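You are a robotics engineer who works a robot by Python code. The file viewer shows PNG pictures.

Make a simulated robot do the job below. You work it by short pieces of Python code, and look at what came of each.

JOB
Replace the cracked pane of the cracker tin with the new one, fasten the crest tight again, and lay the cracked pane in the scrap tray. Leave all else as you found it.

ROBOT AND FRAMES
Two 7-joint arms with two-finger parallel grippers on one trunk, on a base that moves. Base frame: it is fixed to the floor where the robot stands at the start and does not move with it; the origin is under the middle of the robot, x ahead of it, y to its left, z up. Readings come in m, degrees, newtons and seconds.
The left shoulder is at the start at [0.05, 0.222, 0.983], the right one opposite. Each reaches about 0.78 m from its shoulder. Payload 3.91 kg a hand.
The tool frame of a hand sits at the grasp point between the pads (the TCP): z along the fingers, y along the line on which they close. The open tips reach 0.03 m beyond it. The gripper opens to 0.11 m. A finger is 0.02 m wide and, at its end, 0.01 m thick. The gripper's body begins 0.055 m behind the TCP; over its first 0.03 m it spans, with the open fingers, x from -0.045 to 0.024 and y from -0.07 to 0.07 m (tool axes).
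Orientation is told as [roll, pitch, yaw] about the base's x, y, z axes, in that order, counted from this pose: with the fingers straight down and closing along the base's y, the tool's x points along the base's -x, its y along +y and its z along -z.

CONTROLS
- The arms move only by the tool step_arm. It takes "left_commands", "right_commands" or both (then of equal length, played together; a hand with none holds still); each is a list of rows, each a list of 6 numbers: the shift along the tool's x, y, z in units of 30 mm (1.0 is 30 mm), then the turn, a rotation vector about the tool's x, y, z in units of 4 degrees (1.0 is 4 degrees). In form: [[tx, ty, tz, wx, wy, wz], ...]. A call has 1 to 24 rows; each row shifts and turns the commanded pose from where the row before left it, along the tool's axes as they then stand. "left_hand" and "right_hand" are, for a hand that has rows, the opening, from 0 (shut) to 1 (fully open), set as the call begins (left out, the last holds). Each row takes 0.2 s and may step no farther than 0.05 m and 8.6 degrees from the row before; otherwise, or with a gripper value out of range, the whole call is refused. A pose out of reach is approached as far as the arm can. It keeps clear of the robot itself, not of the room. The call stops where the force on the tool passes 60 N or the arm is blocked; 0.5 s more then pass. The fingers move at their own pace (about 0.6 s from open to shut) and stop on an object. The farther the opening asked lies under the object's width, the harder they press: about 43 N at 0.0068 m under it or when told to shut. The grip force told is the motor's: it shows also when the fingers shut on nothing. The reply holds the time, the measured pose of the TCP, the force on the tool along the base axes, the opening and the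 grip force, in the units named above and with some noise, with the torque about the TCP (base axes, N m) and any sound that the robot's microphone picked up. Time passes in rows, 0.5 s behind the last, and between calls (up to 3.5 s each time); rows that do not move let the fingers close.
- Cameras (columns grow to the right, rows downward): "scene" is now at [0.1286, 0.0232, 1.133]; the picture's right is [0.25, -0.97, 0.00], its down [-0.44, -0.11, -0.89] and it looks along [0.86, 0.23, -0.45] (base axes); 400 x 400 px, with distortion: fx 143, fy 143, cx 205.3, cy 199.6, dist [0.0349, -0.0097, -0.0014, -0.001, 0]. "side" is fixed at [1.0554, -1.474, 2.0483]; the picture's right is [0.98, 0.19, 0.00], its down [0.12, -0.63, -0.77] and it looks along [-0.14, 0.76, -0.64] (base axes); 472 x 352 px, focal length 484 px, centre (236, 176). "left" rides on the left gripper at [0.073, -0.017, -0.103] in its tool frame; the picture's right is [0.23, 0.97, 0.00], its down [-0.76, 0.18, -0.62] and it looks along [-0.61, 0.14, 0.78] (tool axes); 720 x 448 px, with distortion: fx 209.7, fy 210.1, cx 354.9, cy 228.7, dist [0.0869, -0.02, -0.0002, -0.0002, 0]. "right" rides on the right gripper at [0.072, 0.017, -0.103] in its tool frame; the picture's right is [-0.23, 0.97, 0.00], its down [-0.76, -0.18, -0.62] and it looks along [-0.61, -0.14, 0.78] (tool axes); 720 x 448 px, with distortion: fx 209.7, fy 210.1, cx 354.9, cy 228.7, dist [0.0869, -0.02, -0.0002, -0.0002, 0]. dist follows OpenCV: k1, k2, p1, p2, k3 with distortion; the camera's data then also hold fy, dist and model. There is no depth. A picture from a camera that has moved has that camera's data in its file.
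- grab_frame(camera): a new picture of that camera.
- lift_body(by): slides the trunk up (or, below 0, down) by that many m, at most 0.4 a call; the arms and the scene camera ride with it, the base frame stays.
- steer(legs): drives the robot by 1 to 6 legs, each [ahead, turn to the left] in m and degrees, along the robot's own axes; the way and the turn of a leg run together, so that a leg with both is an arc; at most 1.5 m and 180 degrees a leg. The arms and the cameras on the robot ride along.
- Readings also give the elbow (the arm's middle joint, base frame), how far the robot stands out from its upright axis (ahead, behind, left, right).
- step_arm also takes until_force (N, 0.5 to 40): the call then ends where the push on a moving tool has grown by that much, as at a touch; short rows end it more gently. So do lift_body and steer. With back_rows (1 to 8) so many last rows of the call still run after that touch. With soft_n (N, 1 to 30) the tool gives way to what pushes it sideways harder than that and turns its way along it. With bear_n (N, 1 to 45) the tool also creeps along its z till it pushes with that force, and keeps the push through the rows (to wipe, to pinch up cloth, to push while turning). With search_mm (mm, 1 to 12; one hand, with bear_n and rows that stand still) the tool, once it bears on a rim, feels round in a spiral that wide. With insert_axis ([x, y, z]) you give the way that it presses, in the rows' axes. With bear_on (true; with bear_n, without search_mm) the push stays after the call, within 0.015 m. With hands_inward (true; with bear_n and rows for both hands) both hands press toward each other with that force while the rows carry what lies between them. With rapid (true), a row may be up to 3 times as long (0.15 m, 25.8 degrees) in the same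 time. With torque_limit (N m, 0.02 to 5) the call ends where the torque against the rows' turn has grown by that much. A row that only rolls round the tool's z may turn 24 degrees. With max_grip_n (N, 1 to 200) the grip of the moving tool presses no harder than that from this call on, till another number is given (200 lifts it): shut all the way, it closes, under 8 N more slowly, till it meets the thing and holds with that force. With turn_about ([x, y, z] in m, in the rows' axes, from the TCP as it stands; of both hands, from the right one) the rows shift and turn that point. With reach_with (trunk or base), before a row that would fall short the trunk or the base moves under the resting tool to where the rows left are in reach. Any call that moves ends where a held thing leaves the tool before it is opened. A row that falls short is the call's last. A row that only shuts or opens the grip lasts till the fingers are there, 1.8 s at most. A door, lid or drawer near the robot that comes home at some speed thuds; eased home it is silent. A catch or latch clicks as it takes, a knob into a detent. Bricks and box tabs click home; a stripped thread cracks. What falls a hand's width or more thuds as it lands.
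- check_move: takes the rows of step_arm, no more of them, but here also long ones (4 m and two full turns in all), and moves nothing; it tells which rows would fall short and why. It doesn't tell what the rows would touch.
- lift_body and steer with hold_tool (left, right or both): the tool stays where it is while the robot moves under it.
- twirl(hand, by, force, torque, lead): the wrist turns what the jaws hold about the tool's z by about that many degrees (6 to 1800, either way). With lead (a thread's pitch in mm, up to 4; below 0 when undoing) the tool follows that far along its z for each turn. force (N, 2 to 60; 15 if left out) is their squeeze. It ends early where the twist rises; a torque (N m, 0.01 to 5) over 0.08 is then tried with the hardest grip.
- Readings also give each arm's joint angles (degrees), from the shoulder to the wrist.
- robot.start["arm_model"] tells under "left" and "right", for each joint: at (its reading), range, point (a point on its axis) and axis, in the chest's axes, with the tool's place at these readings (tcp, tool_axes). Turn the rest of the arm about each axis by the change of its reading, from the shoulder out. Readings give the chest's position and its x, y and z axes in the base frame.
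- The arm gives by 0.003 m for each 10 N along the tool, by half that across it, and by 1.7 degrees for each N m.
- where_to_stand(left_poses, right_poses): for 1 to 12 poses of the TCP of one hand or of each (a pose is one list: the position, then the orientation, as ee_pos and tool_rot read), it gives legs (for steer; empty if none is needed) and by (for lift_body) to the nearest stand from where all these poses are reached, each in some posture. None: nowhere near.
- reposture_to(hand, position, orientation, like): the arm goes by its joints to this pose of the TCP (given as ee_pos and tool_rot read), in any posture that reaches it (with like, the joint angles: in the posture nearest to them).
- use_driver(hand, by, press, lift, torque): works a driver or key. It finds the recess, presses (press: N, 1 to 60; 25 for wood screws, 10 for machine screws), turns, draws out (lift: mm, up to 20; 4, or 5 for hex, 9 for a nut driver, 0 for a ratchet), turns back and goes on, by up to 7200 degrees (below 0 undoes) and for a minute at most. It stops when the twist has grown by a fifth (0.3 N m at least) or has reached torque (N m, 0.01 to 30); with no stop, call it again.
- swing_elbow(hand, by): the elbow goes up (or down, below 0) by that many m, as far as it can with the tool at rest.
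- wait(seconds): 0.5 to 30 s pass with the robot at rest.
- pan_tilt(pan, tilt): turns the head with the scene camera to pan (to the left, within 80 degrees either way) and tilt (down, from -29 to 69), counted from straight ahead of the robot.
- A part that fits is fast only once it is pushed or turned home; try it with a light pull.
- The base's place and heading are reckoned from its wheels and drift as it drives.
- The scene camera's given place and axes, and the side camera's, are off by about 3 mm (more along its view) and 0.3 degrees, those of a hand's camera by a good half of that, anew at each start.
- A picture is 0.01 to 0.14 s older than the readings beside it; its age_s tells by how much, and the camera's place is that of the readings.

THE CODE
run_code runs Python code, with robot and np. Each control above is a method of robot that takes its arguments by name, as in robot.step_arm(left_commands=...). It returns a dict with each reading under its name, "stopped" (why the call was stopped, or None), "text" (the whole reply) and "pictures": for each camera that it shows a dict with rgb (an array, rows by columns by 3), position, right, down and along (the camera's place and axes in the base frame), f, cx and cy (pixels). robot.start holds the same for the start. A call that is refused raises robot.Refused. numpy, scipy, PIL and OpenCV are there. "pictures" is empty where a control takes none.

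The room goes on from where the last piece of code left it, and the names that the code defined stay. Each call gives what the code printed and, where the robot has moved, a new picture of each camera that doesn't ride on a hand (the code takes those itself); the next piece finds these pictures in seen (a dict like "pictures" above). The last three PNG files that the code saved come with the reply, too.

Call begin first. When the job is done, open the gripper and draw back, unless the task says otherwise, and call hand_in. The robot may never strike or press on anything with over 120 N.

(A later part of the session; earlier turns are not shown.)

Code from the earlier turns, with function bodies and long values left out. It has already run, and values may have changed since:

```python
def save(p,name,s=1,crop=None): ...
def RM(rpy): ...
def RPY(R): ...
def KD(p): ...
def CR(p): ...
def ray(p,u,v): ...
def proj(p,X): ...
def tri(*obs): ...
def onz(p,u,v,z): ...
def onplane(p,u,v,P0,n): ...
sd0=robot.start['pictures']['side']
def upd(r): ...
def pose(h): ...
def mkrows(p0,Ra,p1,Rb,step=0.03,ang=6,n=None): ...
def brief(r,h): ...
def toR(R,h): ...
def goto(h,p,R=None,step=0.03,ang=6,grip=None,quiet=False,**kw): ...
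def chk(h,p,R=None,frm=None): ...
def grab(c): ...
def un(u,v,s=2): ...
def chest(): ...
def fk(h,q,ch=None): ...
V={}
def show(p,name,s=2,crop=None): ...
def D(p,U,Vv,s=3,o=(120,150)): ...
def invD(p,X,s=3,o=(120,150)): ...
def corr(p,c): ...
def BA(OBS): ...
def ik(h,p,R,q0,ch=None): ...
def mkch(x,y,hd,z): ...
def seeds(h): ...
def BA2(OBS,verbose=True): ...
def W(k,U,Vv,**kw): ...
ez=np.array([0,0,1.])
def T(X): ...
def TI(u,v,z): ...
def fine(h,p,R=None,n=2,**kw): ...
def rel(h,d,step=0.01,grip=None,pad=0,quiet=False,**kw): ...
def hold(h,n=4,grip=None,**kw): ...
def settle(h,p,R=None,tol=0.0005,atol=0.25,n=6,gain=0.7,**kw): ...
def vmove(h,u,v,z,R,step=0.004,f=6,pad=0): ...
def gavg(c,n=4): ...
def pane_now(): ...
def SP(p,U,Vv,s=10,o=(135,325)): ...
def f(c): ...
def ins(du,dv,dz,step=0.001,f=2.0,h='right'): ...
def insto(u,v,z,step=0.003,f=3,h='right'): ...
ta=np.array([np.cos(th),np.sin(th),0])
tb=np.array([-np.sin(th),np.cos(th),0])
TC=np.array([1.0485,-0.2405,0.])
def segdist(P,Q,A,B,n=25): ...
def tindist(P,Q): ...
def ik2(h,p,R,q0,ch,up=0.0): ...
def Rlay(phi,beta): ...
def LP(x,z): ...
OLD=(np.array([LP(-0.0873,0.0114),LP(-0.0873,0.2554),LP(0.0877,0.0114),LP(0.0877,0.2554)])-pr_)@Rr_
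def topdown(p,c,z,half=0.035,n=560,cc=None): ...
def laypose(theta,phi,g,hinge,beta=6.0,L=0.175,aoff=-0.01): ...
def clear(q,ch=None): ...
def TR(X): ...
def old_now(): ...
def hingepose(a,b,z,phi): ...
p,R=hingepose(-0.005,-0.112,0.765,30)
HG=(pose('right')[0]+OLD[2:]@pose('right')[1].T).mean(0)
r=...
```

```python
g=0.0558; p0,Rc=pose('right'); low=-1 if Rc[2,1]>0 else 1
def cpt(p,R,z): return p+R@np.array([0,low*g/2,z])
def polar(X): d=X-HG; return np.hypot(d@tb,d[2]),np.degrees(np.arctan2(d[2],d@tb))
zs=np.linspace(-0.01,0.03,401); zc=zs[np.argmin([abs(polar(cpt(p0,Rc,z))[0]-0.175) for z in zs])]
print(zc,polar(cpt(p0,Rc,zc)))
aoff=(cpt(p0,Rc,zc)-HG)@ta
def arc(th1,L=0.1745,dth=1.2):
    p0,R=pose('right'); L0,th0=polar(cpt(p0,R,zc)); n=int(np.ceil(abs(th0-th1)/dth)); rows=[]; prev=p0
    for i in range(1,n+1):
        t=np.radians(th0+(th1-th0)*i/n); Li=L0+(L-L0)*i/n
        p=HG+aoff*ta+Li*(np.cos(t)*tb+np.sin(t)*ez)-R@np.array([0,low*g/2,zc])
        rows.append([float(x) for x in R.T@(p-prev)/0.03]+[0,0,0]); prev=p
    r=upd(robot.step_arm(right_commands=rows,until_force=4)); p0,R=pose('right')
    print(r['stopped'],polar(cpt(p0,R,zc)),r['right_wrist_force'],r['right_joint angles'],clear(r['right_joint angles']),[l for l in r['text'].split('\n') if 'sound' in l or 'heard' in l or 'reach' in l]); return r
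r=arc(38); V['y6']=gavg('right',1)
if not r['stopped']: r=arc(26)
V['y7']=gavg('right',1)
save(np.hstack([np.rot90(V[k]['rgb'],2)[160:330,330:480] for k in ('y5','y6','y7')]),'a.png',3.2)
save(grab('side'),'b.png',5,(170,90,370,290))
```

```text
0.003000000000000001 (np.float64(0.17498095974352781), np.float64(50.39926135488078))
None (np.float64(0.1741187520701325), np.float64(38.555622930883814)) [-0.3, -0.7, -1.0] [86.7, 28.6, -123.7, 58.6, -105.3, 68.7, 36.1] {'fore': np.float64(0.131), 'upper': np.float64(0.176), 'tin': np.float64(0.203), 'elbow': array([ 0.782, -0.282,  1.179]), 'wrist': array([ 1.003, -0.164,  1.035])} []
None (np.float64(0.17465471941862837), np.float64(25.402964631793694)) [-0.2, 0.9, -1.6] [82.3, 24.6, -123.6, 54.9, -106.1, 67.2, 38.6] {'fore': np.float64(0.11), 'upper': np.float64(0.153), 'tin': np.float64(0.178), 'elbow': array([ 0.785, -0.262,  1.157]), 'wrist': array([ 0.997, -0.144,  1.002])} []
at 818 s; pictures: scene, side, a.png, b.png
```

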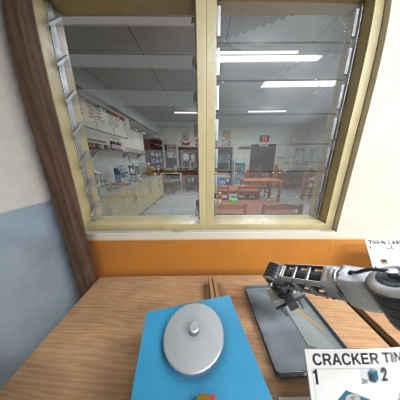

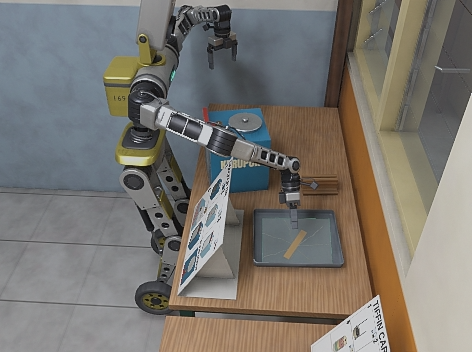

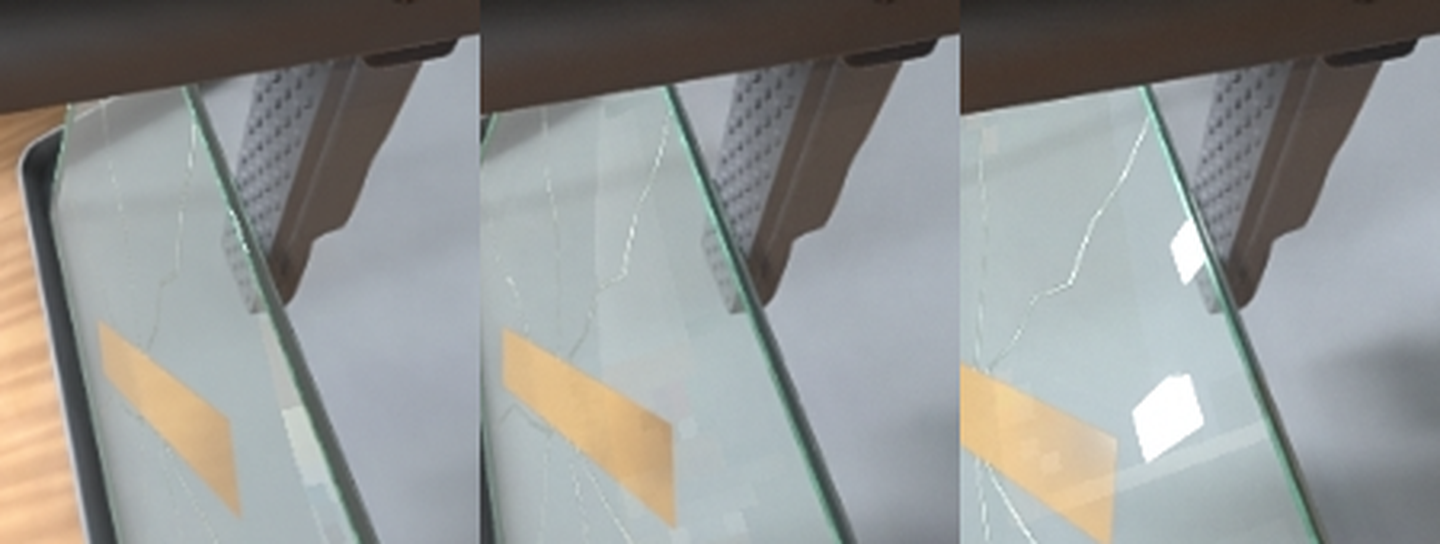

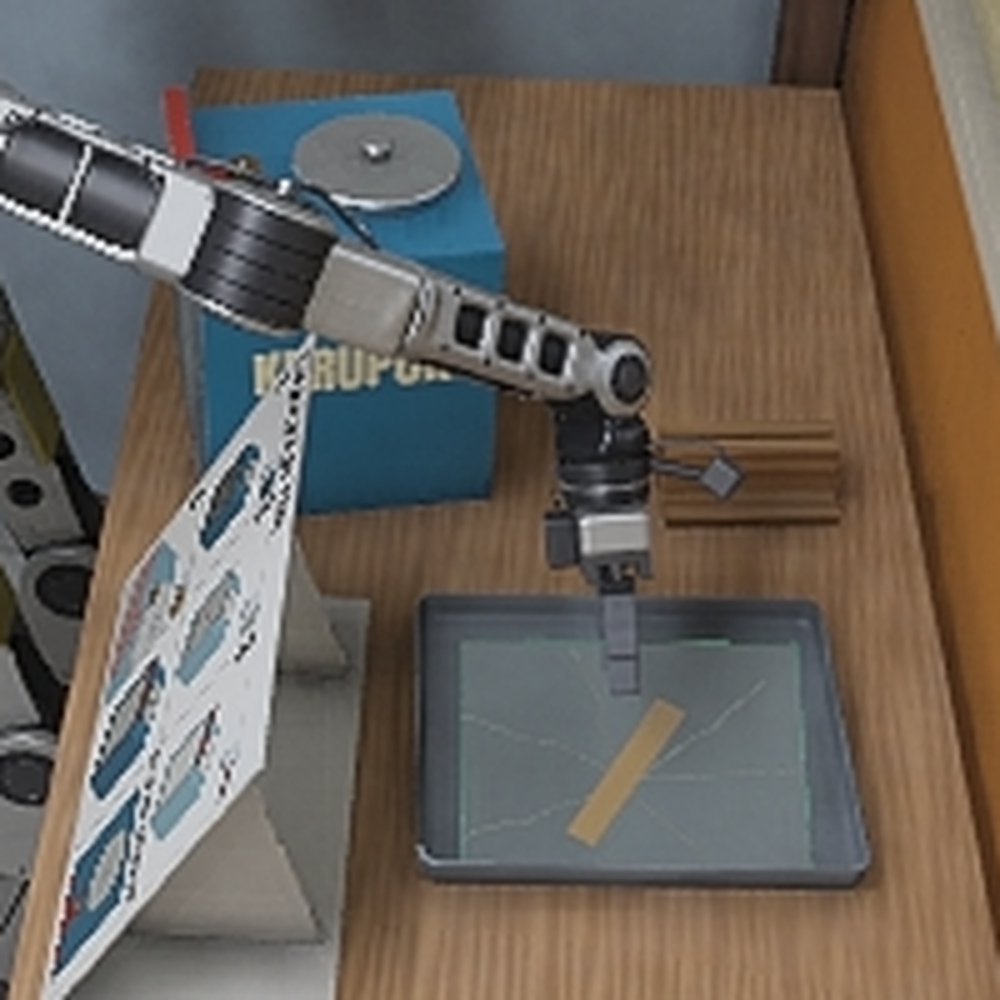

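```python
print(pose('right'))
print(HG,TC,ta,tb)
save(grab('side'),'b.png',5,(170,90,370,290))
show(grab('right'),'a.png',3,(120,150,600,448))
```

```text
(array([ 1.032 , -0.2348,  0.8386]), array([[ 0.9711,  0.146 ,  0.1886],
       [ 0.2206, -0.8504, -0.4776],
       [ 0.0906,  0.5054, -0.8581]]))
[ 1.0674 -0.3659  0.747 ] [ 1.0485 -0.2405  0.    ] [0.9854 0.1702 0.    ] [-0.1702  0.9854  0.    ]
at 818 s; pictures: b.png, a.png
```

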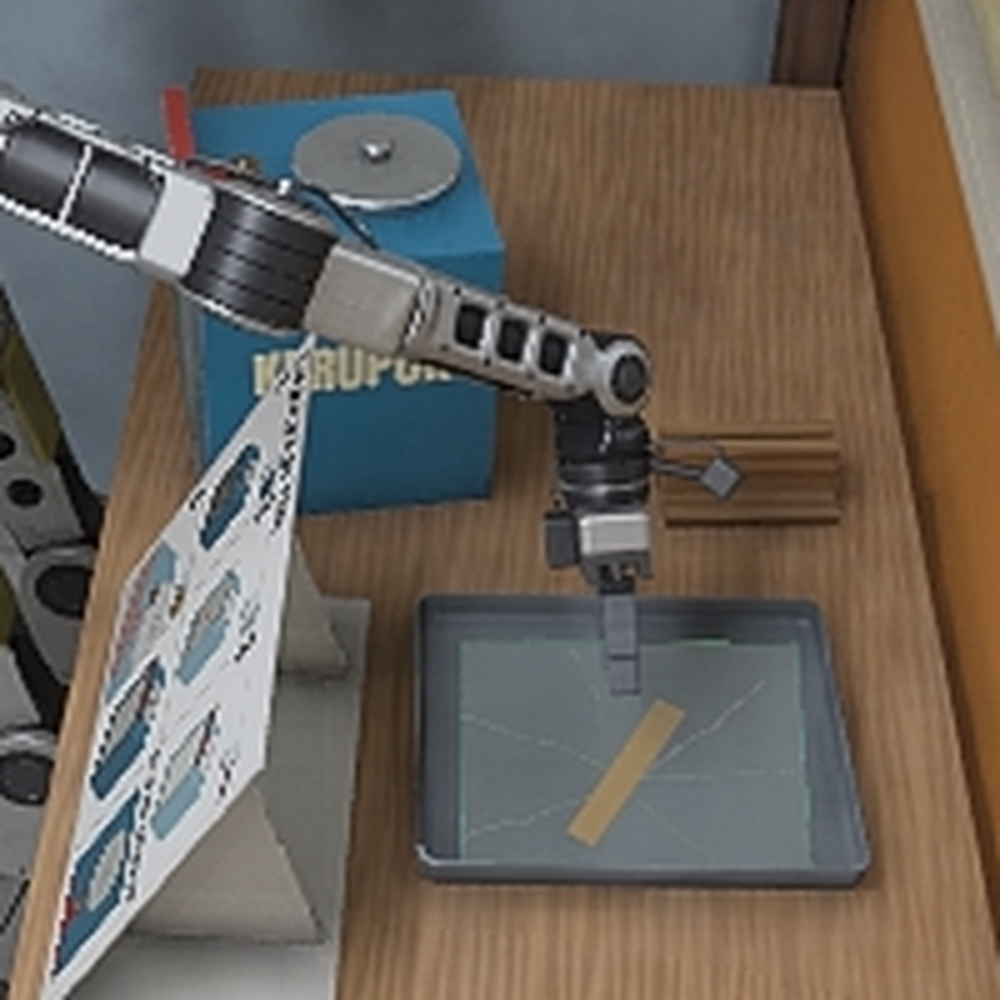

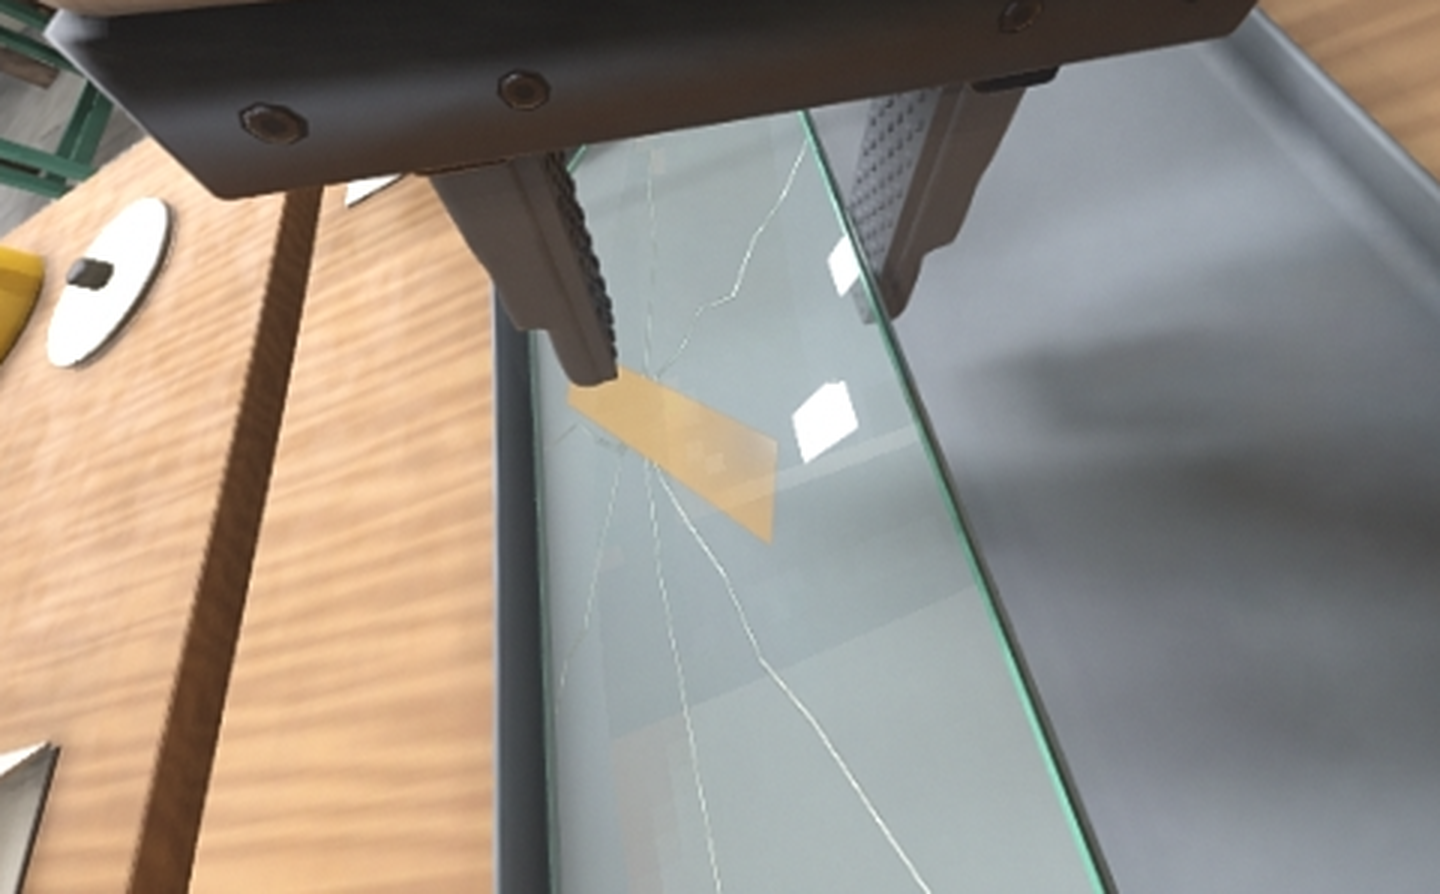

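```python
r=arc(17)
p,R=pose('right'); print(p, 'tip', cpt(p,R,0.03), 'outer tip', p+R@np.array([0,low*(g/2+0.01),0.03]), zc, low, g)
save(grab('side'),'b.png',5,(170,90,370,290))
show(grab('right'),'a.png',3,(120,150,600,448))
```

```text
None (np.float64(0.17462972547673433), np.float64(17.022960397343773)) [-0.3, 0.8, -0.9] [78.5, 21.1, -123.2, 49.0, -106.0, 65.4, 38.0] {'fore': np.float64(0.094), 'upper': np.float64(0.134), 'tin': np.float64(0.17), 'elbow': array([ 0.785, -0.245,  1.138]), 'wrist': array([ 0.999, -0.134,  0.978])} []
[ 1.0352 -0.2249  0.8148] tip [ 1.0368 -0.2155  0.775 ] outer tip [ 1.0353 -0.207   0.7699] 0.003000000000000001 -1 0.0558
at 820 s; pictures: scene, side, b.png, a.png
```

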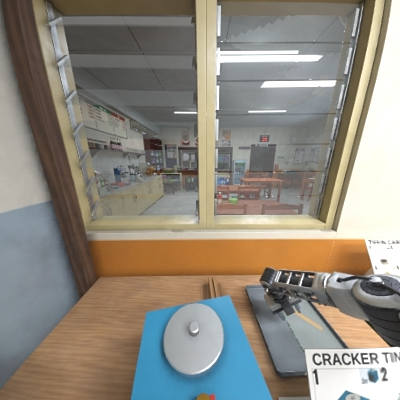

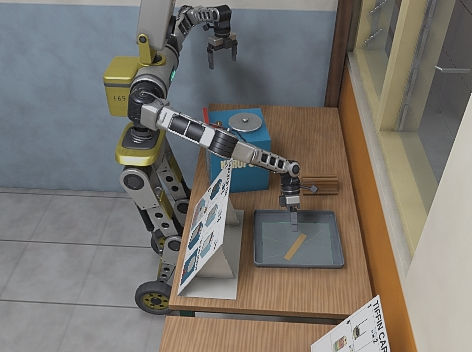

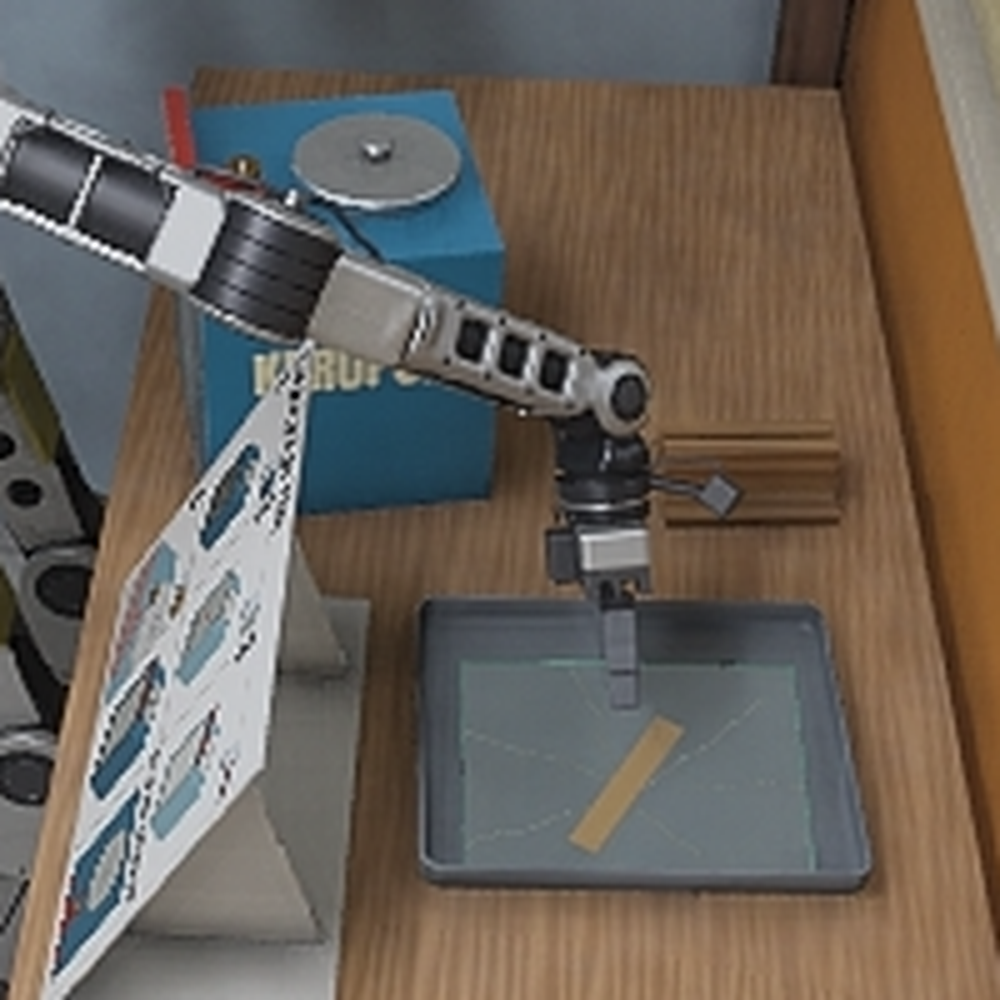

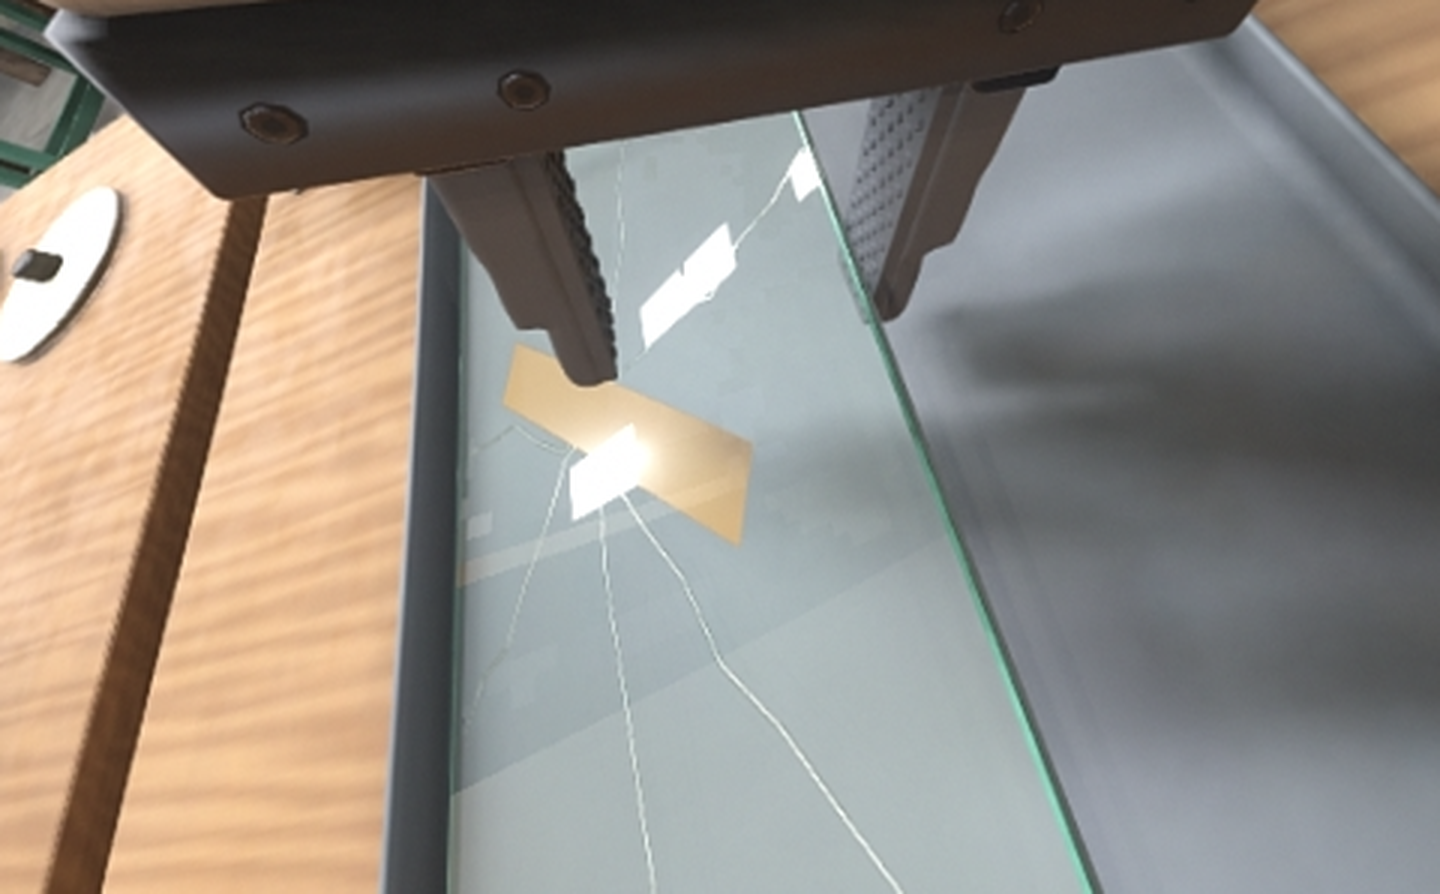

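```python
r=arc(10.4,L=0.174,dth=0.8)
p,R=pose('right'); print(p, 'tip', cpt(p,R,0.03), 'outer tip', p+R@np.array([0,low*(g/2+0.01),0.03]))
save(grab('side'),'b.png',5,(170,90,370,290))
show(grab('right'),'a.png',3,(120,150,600,448))
```

```text
None (np.float64(0.17219298971862376), np.float64(10.989064170791677)) [-1.4, 1.0, -1.6] [75.6, 19.2, -123.1, 45.4, -106.1, 63.9, 37.8] {'fore': np.float64(0.08), 'upper': np.float64(0.12), 'tin': np.float64(0.165), 'elbow': array([ 0.783, -0.236,  1.124]), 'wrist': array([ 0.996, -0.131,  0.959])} []
[ 1.0318 -0.2234  0.7965] tip [ 1.0334 -0.214   0.7567] outer tip [ 1.0319 -0.2055  0.7516]
at 823 s; pictures: scene, side, b.png, a.png
```

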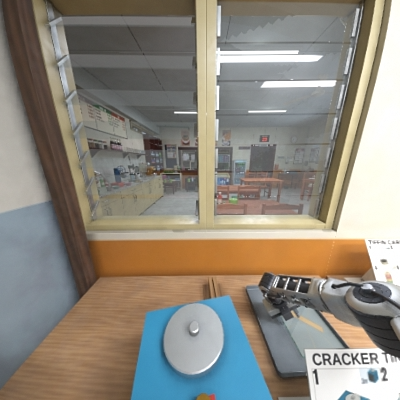

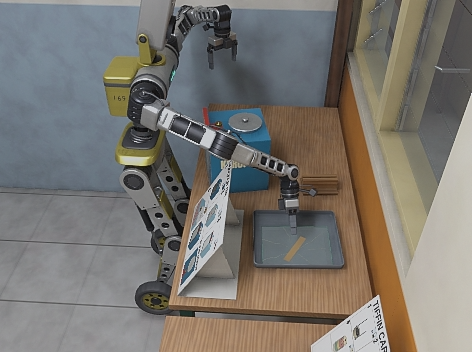

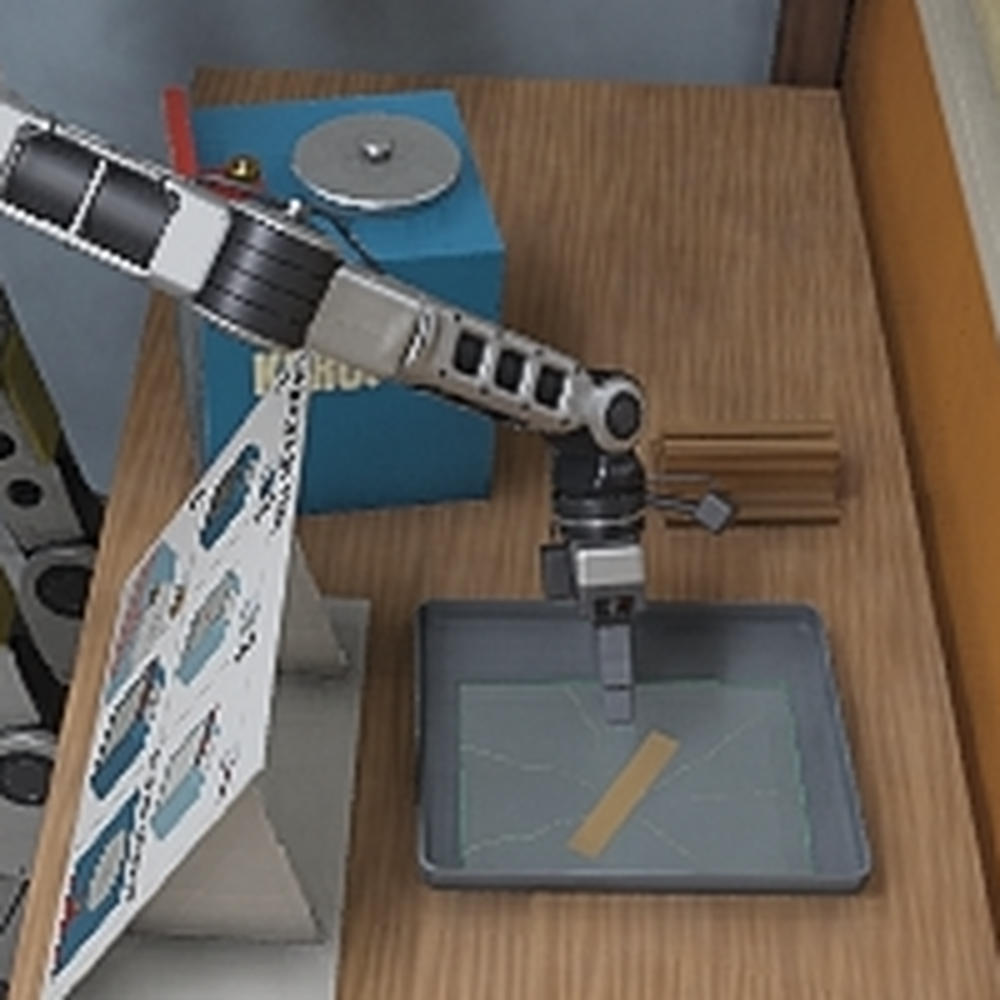

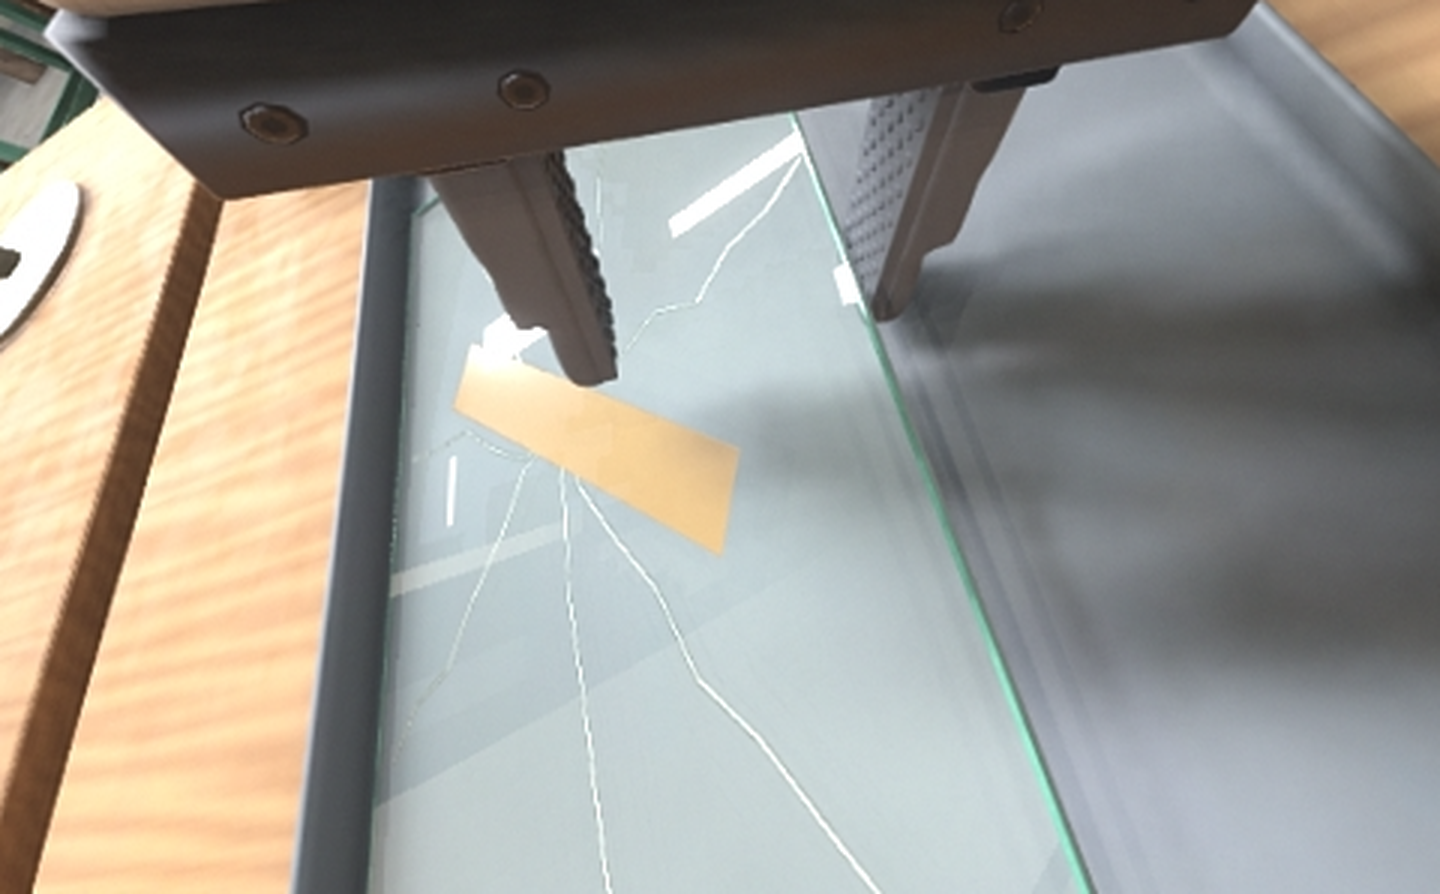

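```python
print(r['text'])
r2=upd(robot.wait(seconds=1.0)); print(r2['text'])
print(robot.start['arm_model']['right'])
```

```text
clock: 822.5
left_ee_pos: [0.6529, 0.3685, 1.1291]
left_tool_rot: [0.0, -0.2, -40.1]
left_wrist_force: [-0.2, 0.9, -0.4]
left_wrist_torque: [-0.01, 0.0, -0.01]
left_finger_gap: 0.1096
left_gripper_force: 0.0
left_joint angles: [94.8, 85.9, -66.3, 135.7, 111.6, -109.1, 6.8]
left_elbow: [0.4565, 0.5544, 1.2164]
right_ee_pos: [1.0318, -0.2234, 0.7965]
right_tool_rot: [30.5, 5.2, -167.2]
right_wrist_force: [-1.4, 1.0, -1.6]
right_wrist_torque: [-0.02, 0.01, 0.03]
right_finger_gap: 0.0558
right_gripper_force: 1.0
right_joint angles: [75.6, 19.2, -123.1, 45.4, -106.1, 63.9, 37.8]
right_elbow: [0.7822, -0.2376, 1.127]
right joints allow a turn about the tool's z of: [140.0, -210.0]
trunk travel left (down, up): [-0.448, 0.035]
robot x, y, heading: [0.4247, 0.0279, 6.5]
stands out: [0.659, 0.293, 0.581, 0.375]
chest position: [0.4261, 0.0296, 1.2054]
chest axes: [[0.9935, 0.1139, -0.0002], [-0.1139, 0.9935, 0.0], [0.0001, 0.0, 1.0]]
head pan, tilt: [0.1, 15.1]
stops so far: 1
clock: 823.5
left_ee_pos: [0.6529, 0.3685, 1.1291]
left_tool_rot: [0.0, -0.2, -40.1]
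left_wrist_force: [-0.3, -0.3, 0.2]
left_mean force: [0.03, -0.08, -0.26]
left_wrist_torque: [-0.01, -0.02, -0.02]
left_finger_gap: 0.1096
left_gripper_force: 0.0
left_joint angles: [94.8, 85.9, -66.3, 135.7, 111.6, -109.1, 6.8]
left_elbow: [0.4565, 0.5544, 1.2164]
right_ee_pos: [1.0318, -0.2234, 0.7966]
right_tool_rot: [30.4, 5.2, -167.2]
right_wrist_force: [0.4, 1.1, -2.1]
right_mean force: [-0.27, 0.96, -1.42]
right_wrist_torque: [0.02, 0.01, 0.0]
right_finger_gap: 0.0558
right_gripper_force: 0.6
right_joint angles: [75.6, 19.2, -123.1, 45.4, -106.1, 63.9, 37.8]
right_elbow: [0.7822, -0.2376, 1.127]
trunk travel left (down, up): [-0.448, 0.035]
robot x, y, heading: [0.4247, 0.0279, 6.5]
stands out: [0.658, 0.293, 0.581, 0.375]
chest position: [0.4261, 0.0296, 1.2054]
chest axes: [[0.9935, 0.1139, -0.0001], [-0.1139, 0.9935, 0.0], [0.0001, 0.0, 1.0]]
head pan, tilt: [0.1, 15.1]
stops so far: 1
{'at': [116.01, 27.43, -74.99, 90.37, -64.31, 115.16, -108.11], 'range': [[-66.0, 170.0], [-23.0, 147.0], [-147.0, 147.0], [2.0, 144.0], [-164.0, 164.0], [-115.0, 115.0], [-172.0, 172.0]], 'point': [[0.05, -0.1578, 0.0], [0.05, -0.2222, 0.0], [0.1212, -0.2634, 0.0348], [0.2931, -0.3422, 0.1244], [0.335, -0.272, 0.1714], [0.3901, -0.1036, 0.2548], [0.3901, -0.1035, 0.1998]], 'axis': [[0.0, -1.0, 0.0], [0.4386, 0.0, -0.8987], [0.7976, -0.4607, 0.3893], [-0.5308, -0.2298, 0.8157], [0.2812, 0.8602, 0.4254], [-0.9506, 0.3105, 0.0004], [-0.0003, 0.0003, -1.0]], 'slides': [False, False, False, False, False, False, False], 'tcp': [0.39, -0.1035, 0.0648], 'tool_axes': [[-1.0, -0.0002, 0.0003], [-0.0002, 1.0, 0.0003], [-0.0003, 0.0003, -1.0]]}
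at 824 s; pictures: scene, side
```

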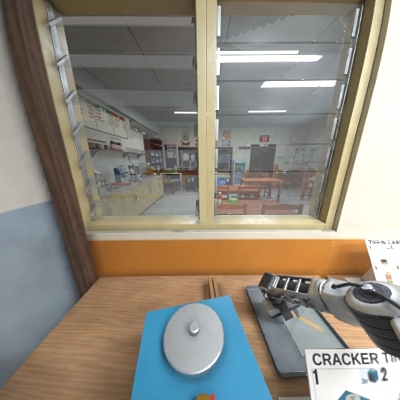

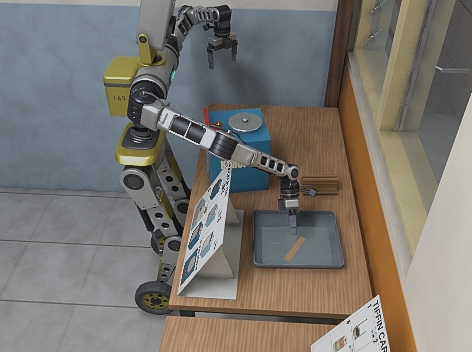

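```python
p,R=pose('right')
for d in (tb*0.025, tb*0.025-ta*0.01, np.array([0,0,-0.004]), ta*0.004):
    rows=mkrows(p,R,p+d,R,0.01)
    print(d.round(3), robot.check_move(right_commands=rows)['text'][:400])
s=gavg('side',4)
from PIL import Image
a=sd0['rgb'] if isinstance(sd0,dict) else sd0
b=s['rgb'] if isinstance(s,dict) else s
c=(170,90,370,310)
A=Image.fromarray(np.uint8(a)).crop(c).resize((800,880),Image.BICUBIC); B=Image.fromarray(np.uint8(b)).crop(c).resize((800,880),Image.BICUBIC)
o=Image.new('RGB',(1600,880)); o.paste(A,(0,0)); o.paste(B,(800,0)); o.save('a.png')
d=np.clip(np.abs(a.astype(float)-b.astype(float))*4,0,255)
Image.fromarray(np.uint8(d)).crop(c).resize((800,880),Image.BICUBIC).save('b.png')
```

```text
[-0.004  0.025  0.   ] every row is in reach
[-0.014  0.023  0.   ] every row is in reach
[ 0.     0.    -0.004] every row is in reach
[0.004 0.001 0.   ] every row is in reach
at 824 s; pictures: scene, side, a.png, b.png
```

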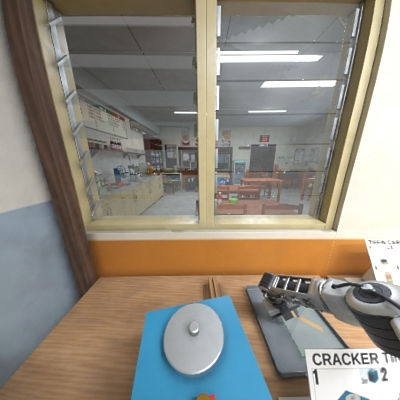

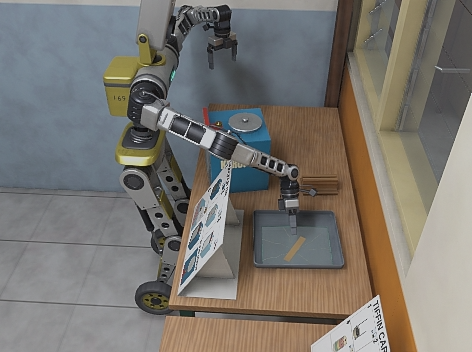

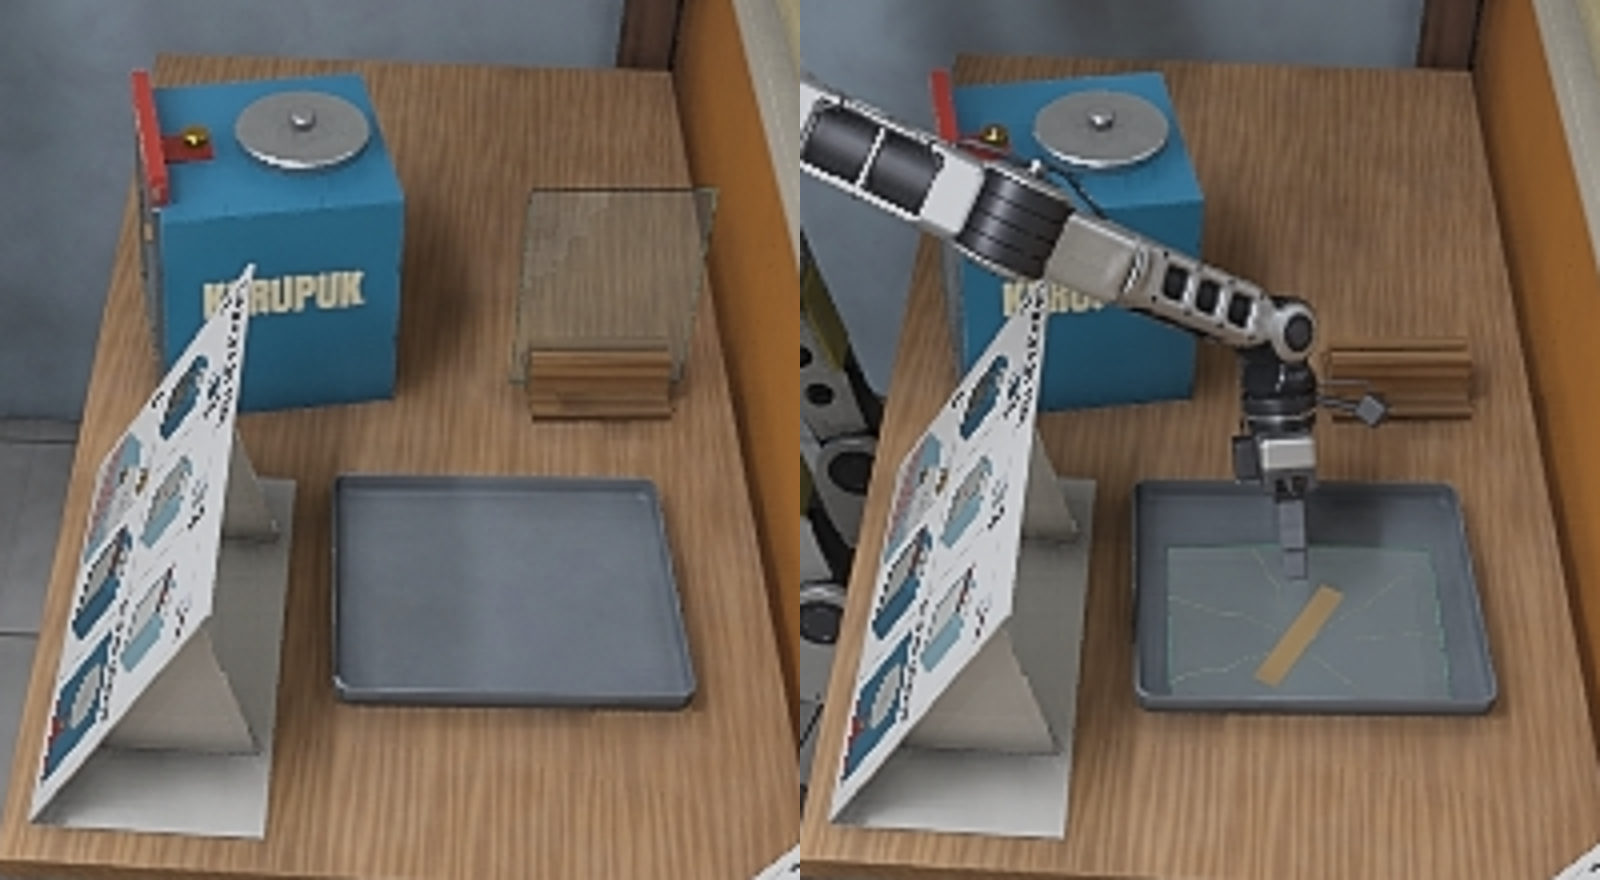

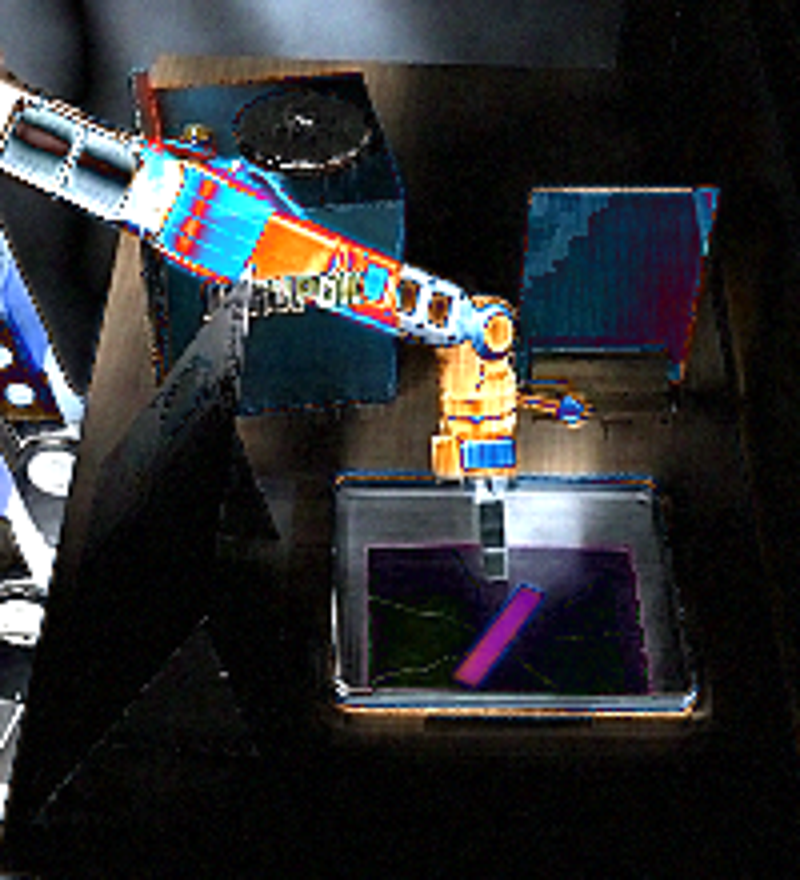

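```python
r=rel('right',tb*0.009+np.array([0,0,-0.0015]),step=0.0006,until_force=4)
print(r['right_wrist_force'],clear(r['right_joint angles']),[l for l in r['text'].split('\n') if 'sound' in l or 'heard' in l or 'reach' in l])
p,R=pose('right'); print(p, 'tip', cpt(p,R,0.03), 'outer tip', p+R@np.array([0,low*(g/2+0.01),0.03]))
save(grab('side'),'b.png',5,(170,90,370,290))
show(grab('right'),'a.png',3,(120,150,600,448))
```

```text
right t 826.9 pos [1.0299, -0.2132, 0.795] rot [30.5, 5.4, -167.3] F [-0.3, 0.6, -0.6] T [-0.01, 0.01, 0.0] gap 0.056 gf 0.1 stop None
   > right joints allow a turn about the tool's z of: [130.0, -210.0]
   > stops so far: 1
   tin: [ 0.2686 -0.3648  0.795 ]
[-0.3, 0.6, -0.6] {'fore': np.float64(0.08), 'upper': np.float64(0.119), 'tin': np.float64(0.158), 'elbow': array([ 0.784, -0.232,  1.123]), 'wrist': array([ 0.994, -0.123,  0.958])} []
[ 1.0299 -0.2132  0.795 ] tip [ 1.0316 -0.2038  0.7552] outer tip [ 1.0302 -0.1953  0.7501]
at 827 s; pictures: scene, side, b.png, a.png
```

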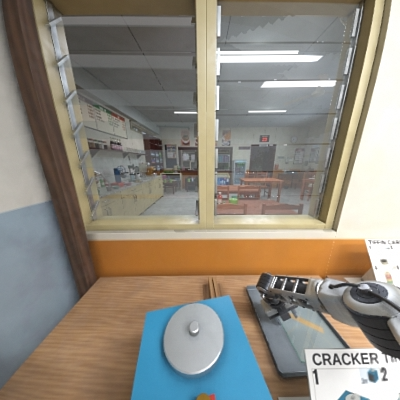

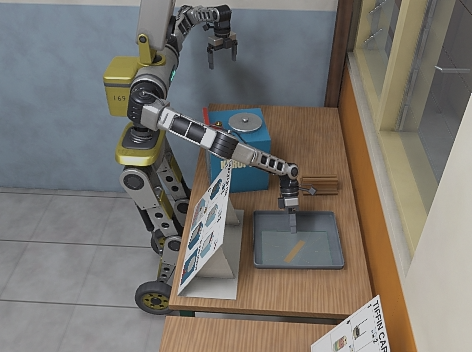

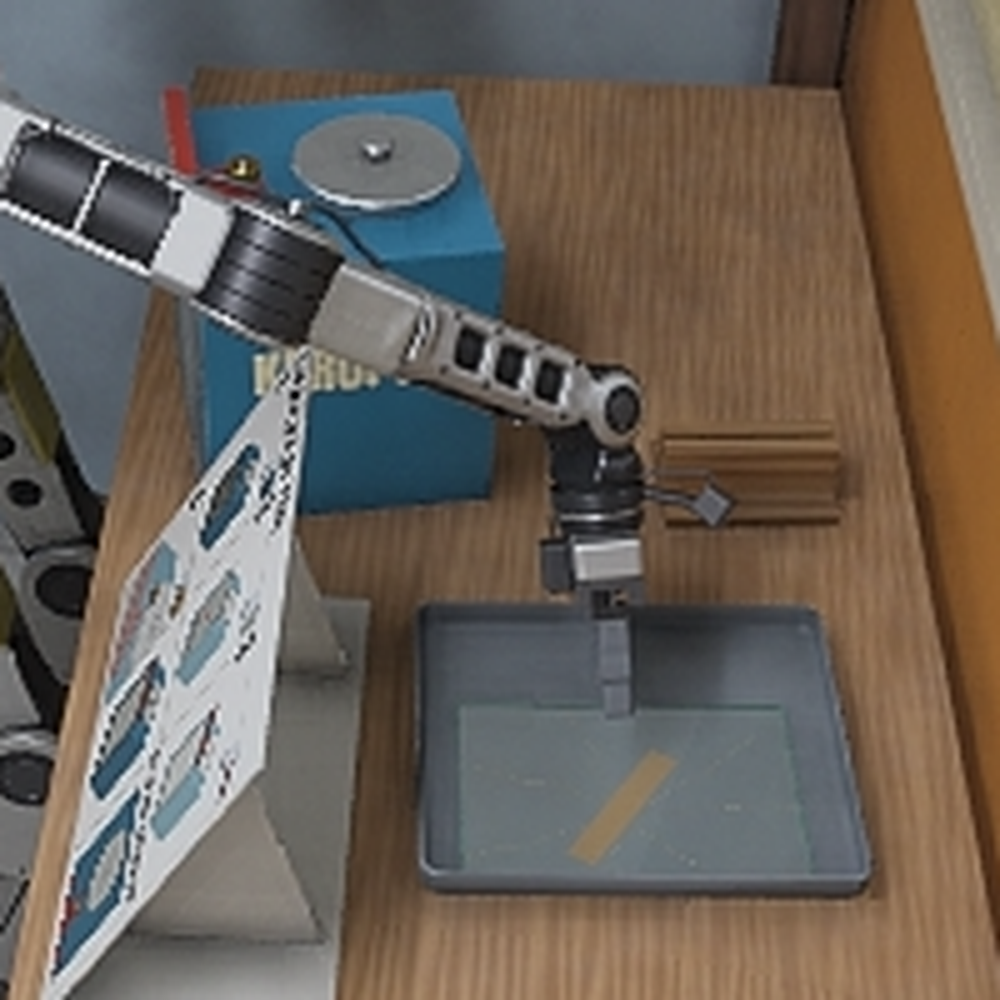

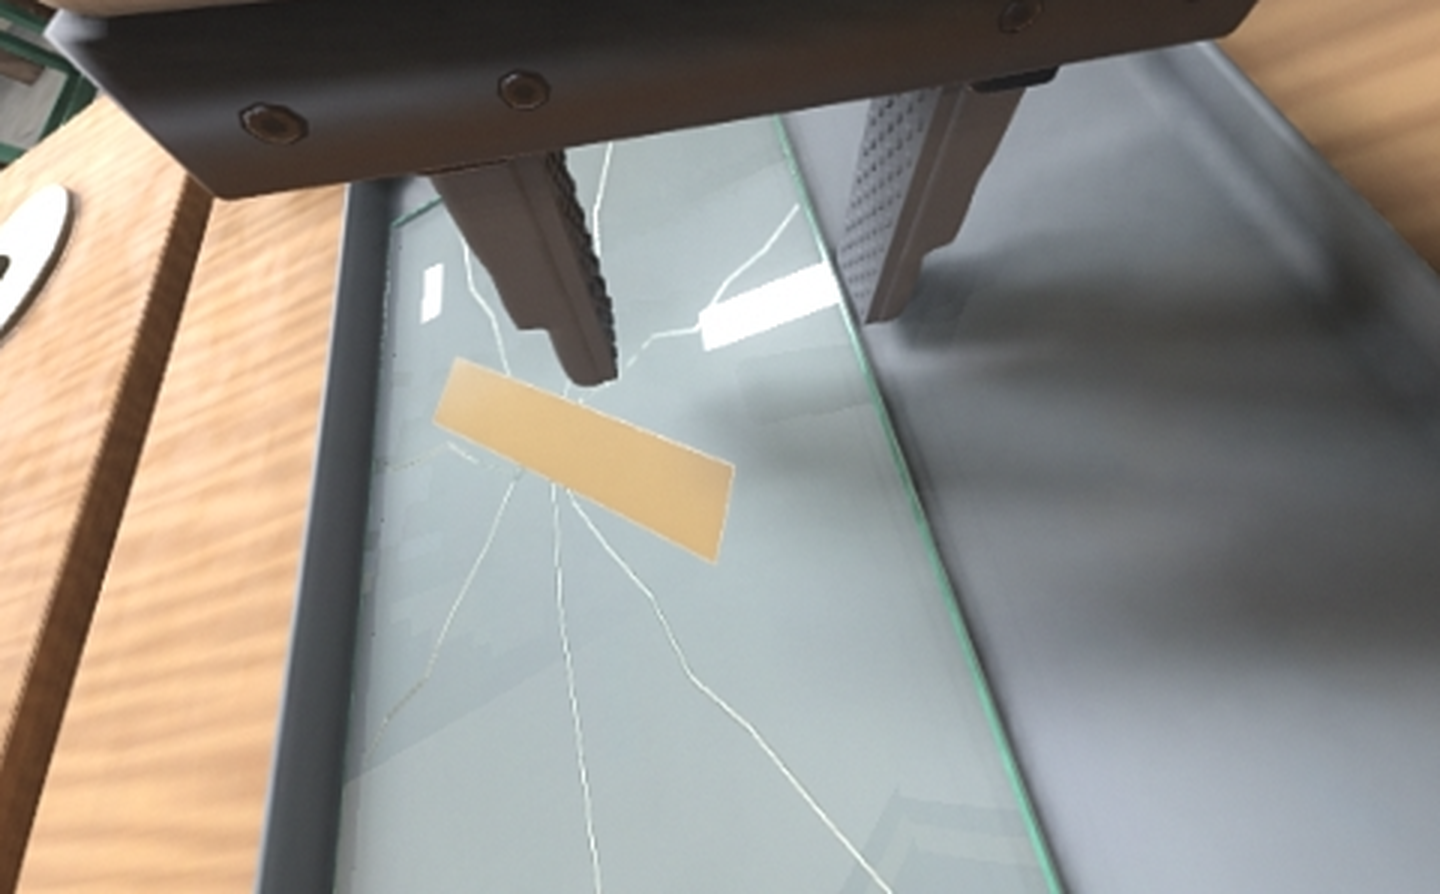

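```python
r=rel('right',tb*0.014,step=0.001,until_force=4)
print(r['right_wrist_force'],clear(r['right_joint angles']),[l for l in r['text'].split('\n') if 'sound' in l or 'heard' in l or 'reach' in l])
if not r['stopped']:
    r=rel('right',np.array([0,0,0.06])+tb*0.004,step=0.005,until_force=4)
    print(r['right_wrist_force'],clear(r['right_joint angles']),[l for l in r['text'].split('\n') if 'sound' in l or 'heard' in l or 'reach' in l])
save(grab('side'),'b.png',5,(170,90,370,290))
show(grab('right'),'a.png',2,(0,0,720,448))
```

```text
right t 830.1 pos [1.0274, -0.1989, 0.7943] rot [30.5, 5.4, -167.3] F [-0.6, 0.3, -0.4] T [-0.03, 0.0, 0.03] gap 0.056 gf 0.0 stop None
   > right joints allow a turn about the tool's z of: [130.0, -210.0]
   > stops so far: 1
   tin: [ 0.2709 -0.3504  0.7943]
[-0.6, 0.3, -0.4] {'fore': np.float64(0.08), 'upper': np.float64(0.118), 'tin': np.float64(0.144), 'elbow': array([ 0.785, -0.223,  1.122]), 'wrist': array([ 0.992, -0.108,  0.958])} []
right t 833.2 pos [1.0271, -0.1955, 0.8551] rot [30.5, 5.4, -167.3] F [-0.1, -0.6, -0.3] T [0.02, -0.01, -0.01] gap 0.056 gf 0.1 stop None
   > right joints allow a turn about the tool's z of: [130.0, -210.0]
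   > stops so far: 1
   tin: [ 0.2717 -0.3471  0.8551]
[-0.1, -0.6, -0.3] {'fore': np.float64(0.121), 'upper': np.float64(0.161), 'tin': np.float64(0.143), 'elbow': array([ 0.79 , -0.249,  1.165]), 'wrist': array([ 0.991, -0.104,  1.017])} []
at 833 s; pictures: scene, side, b.png, a.png
```

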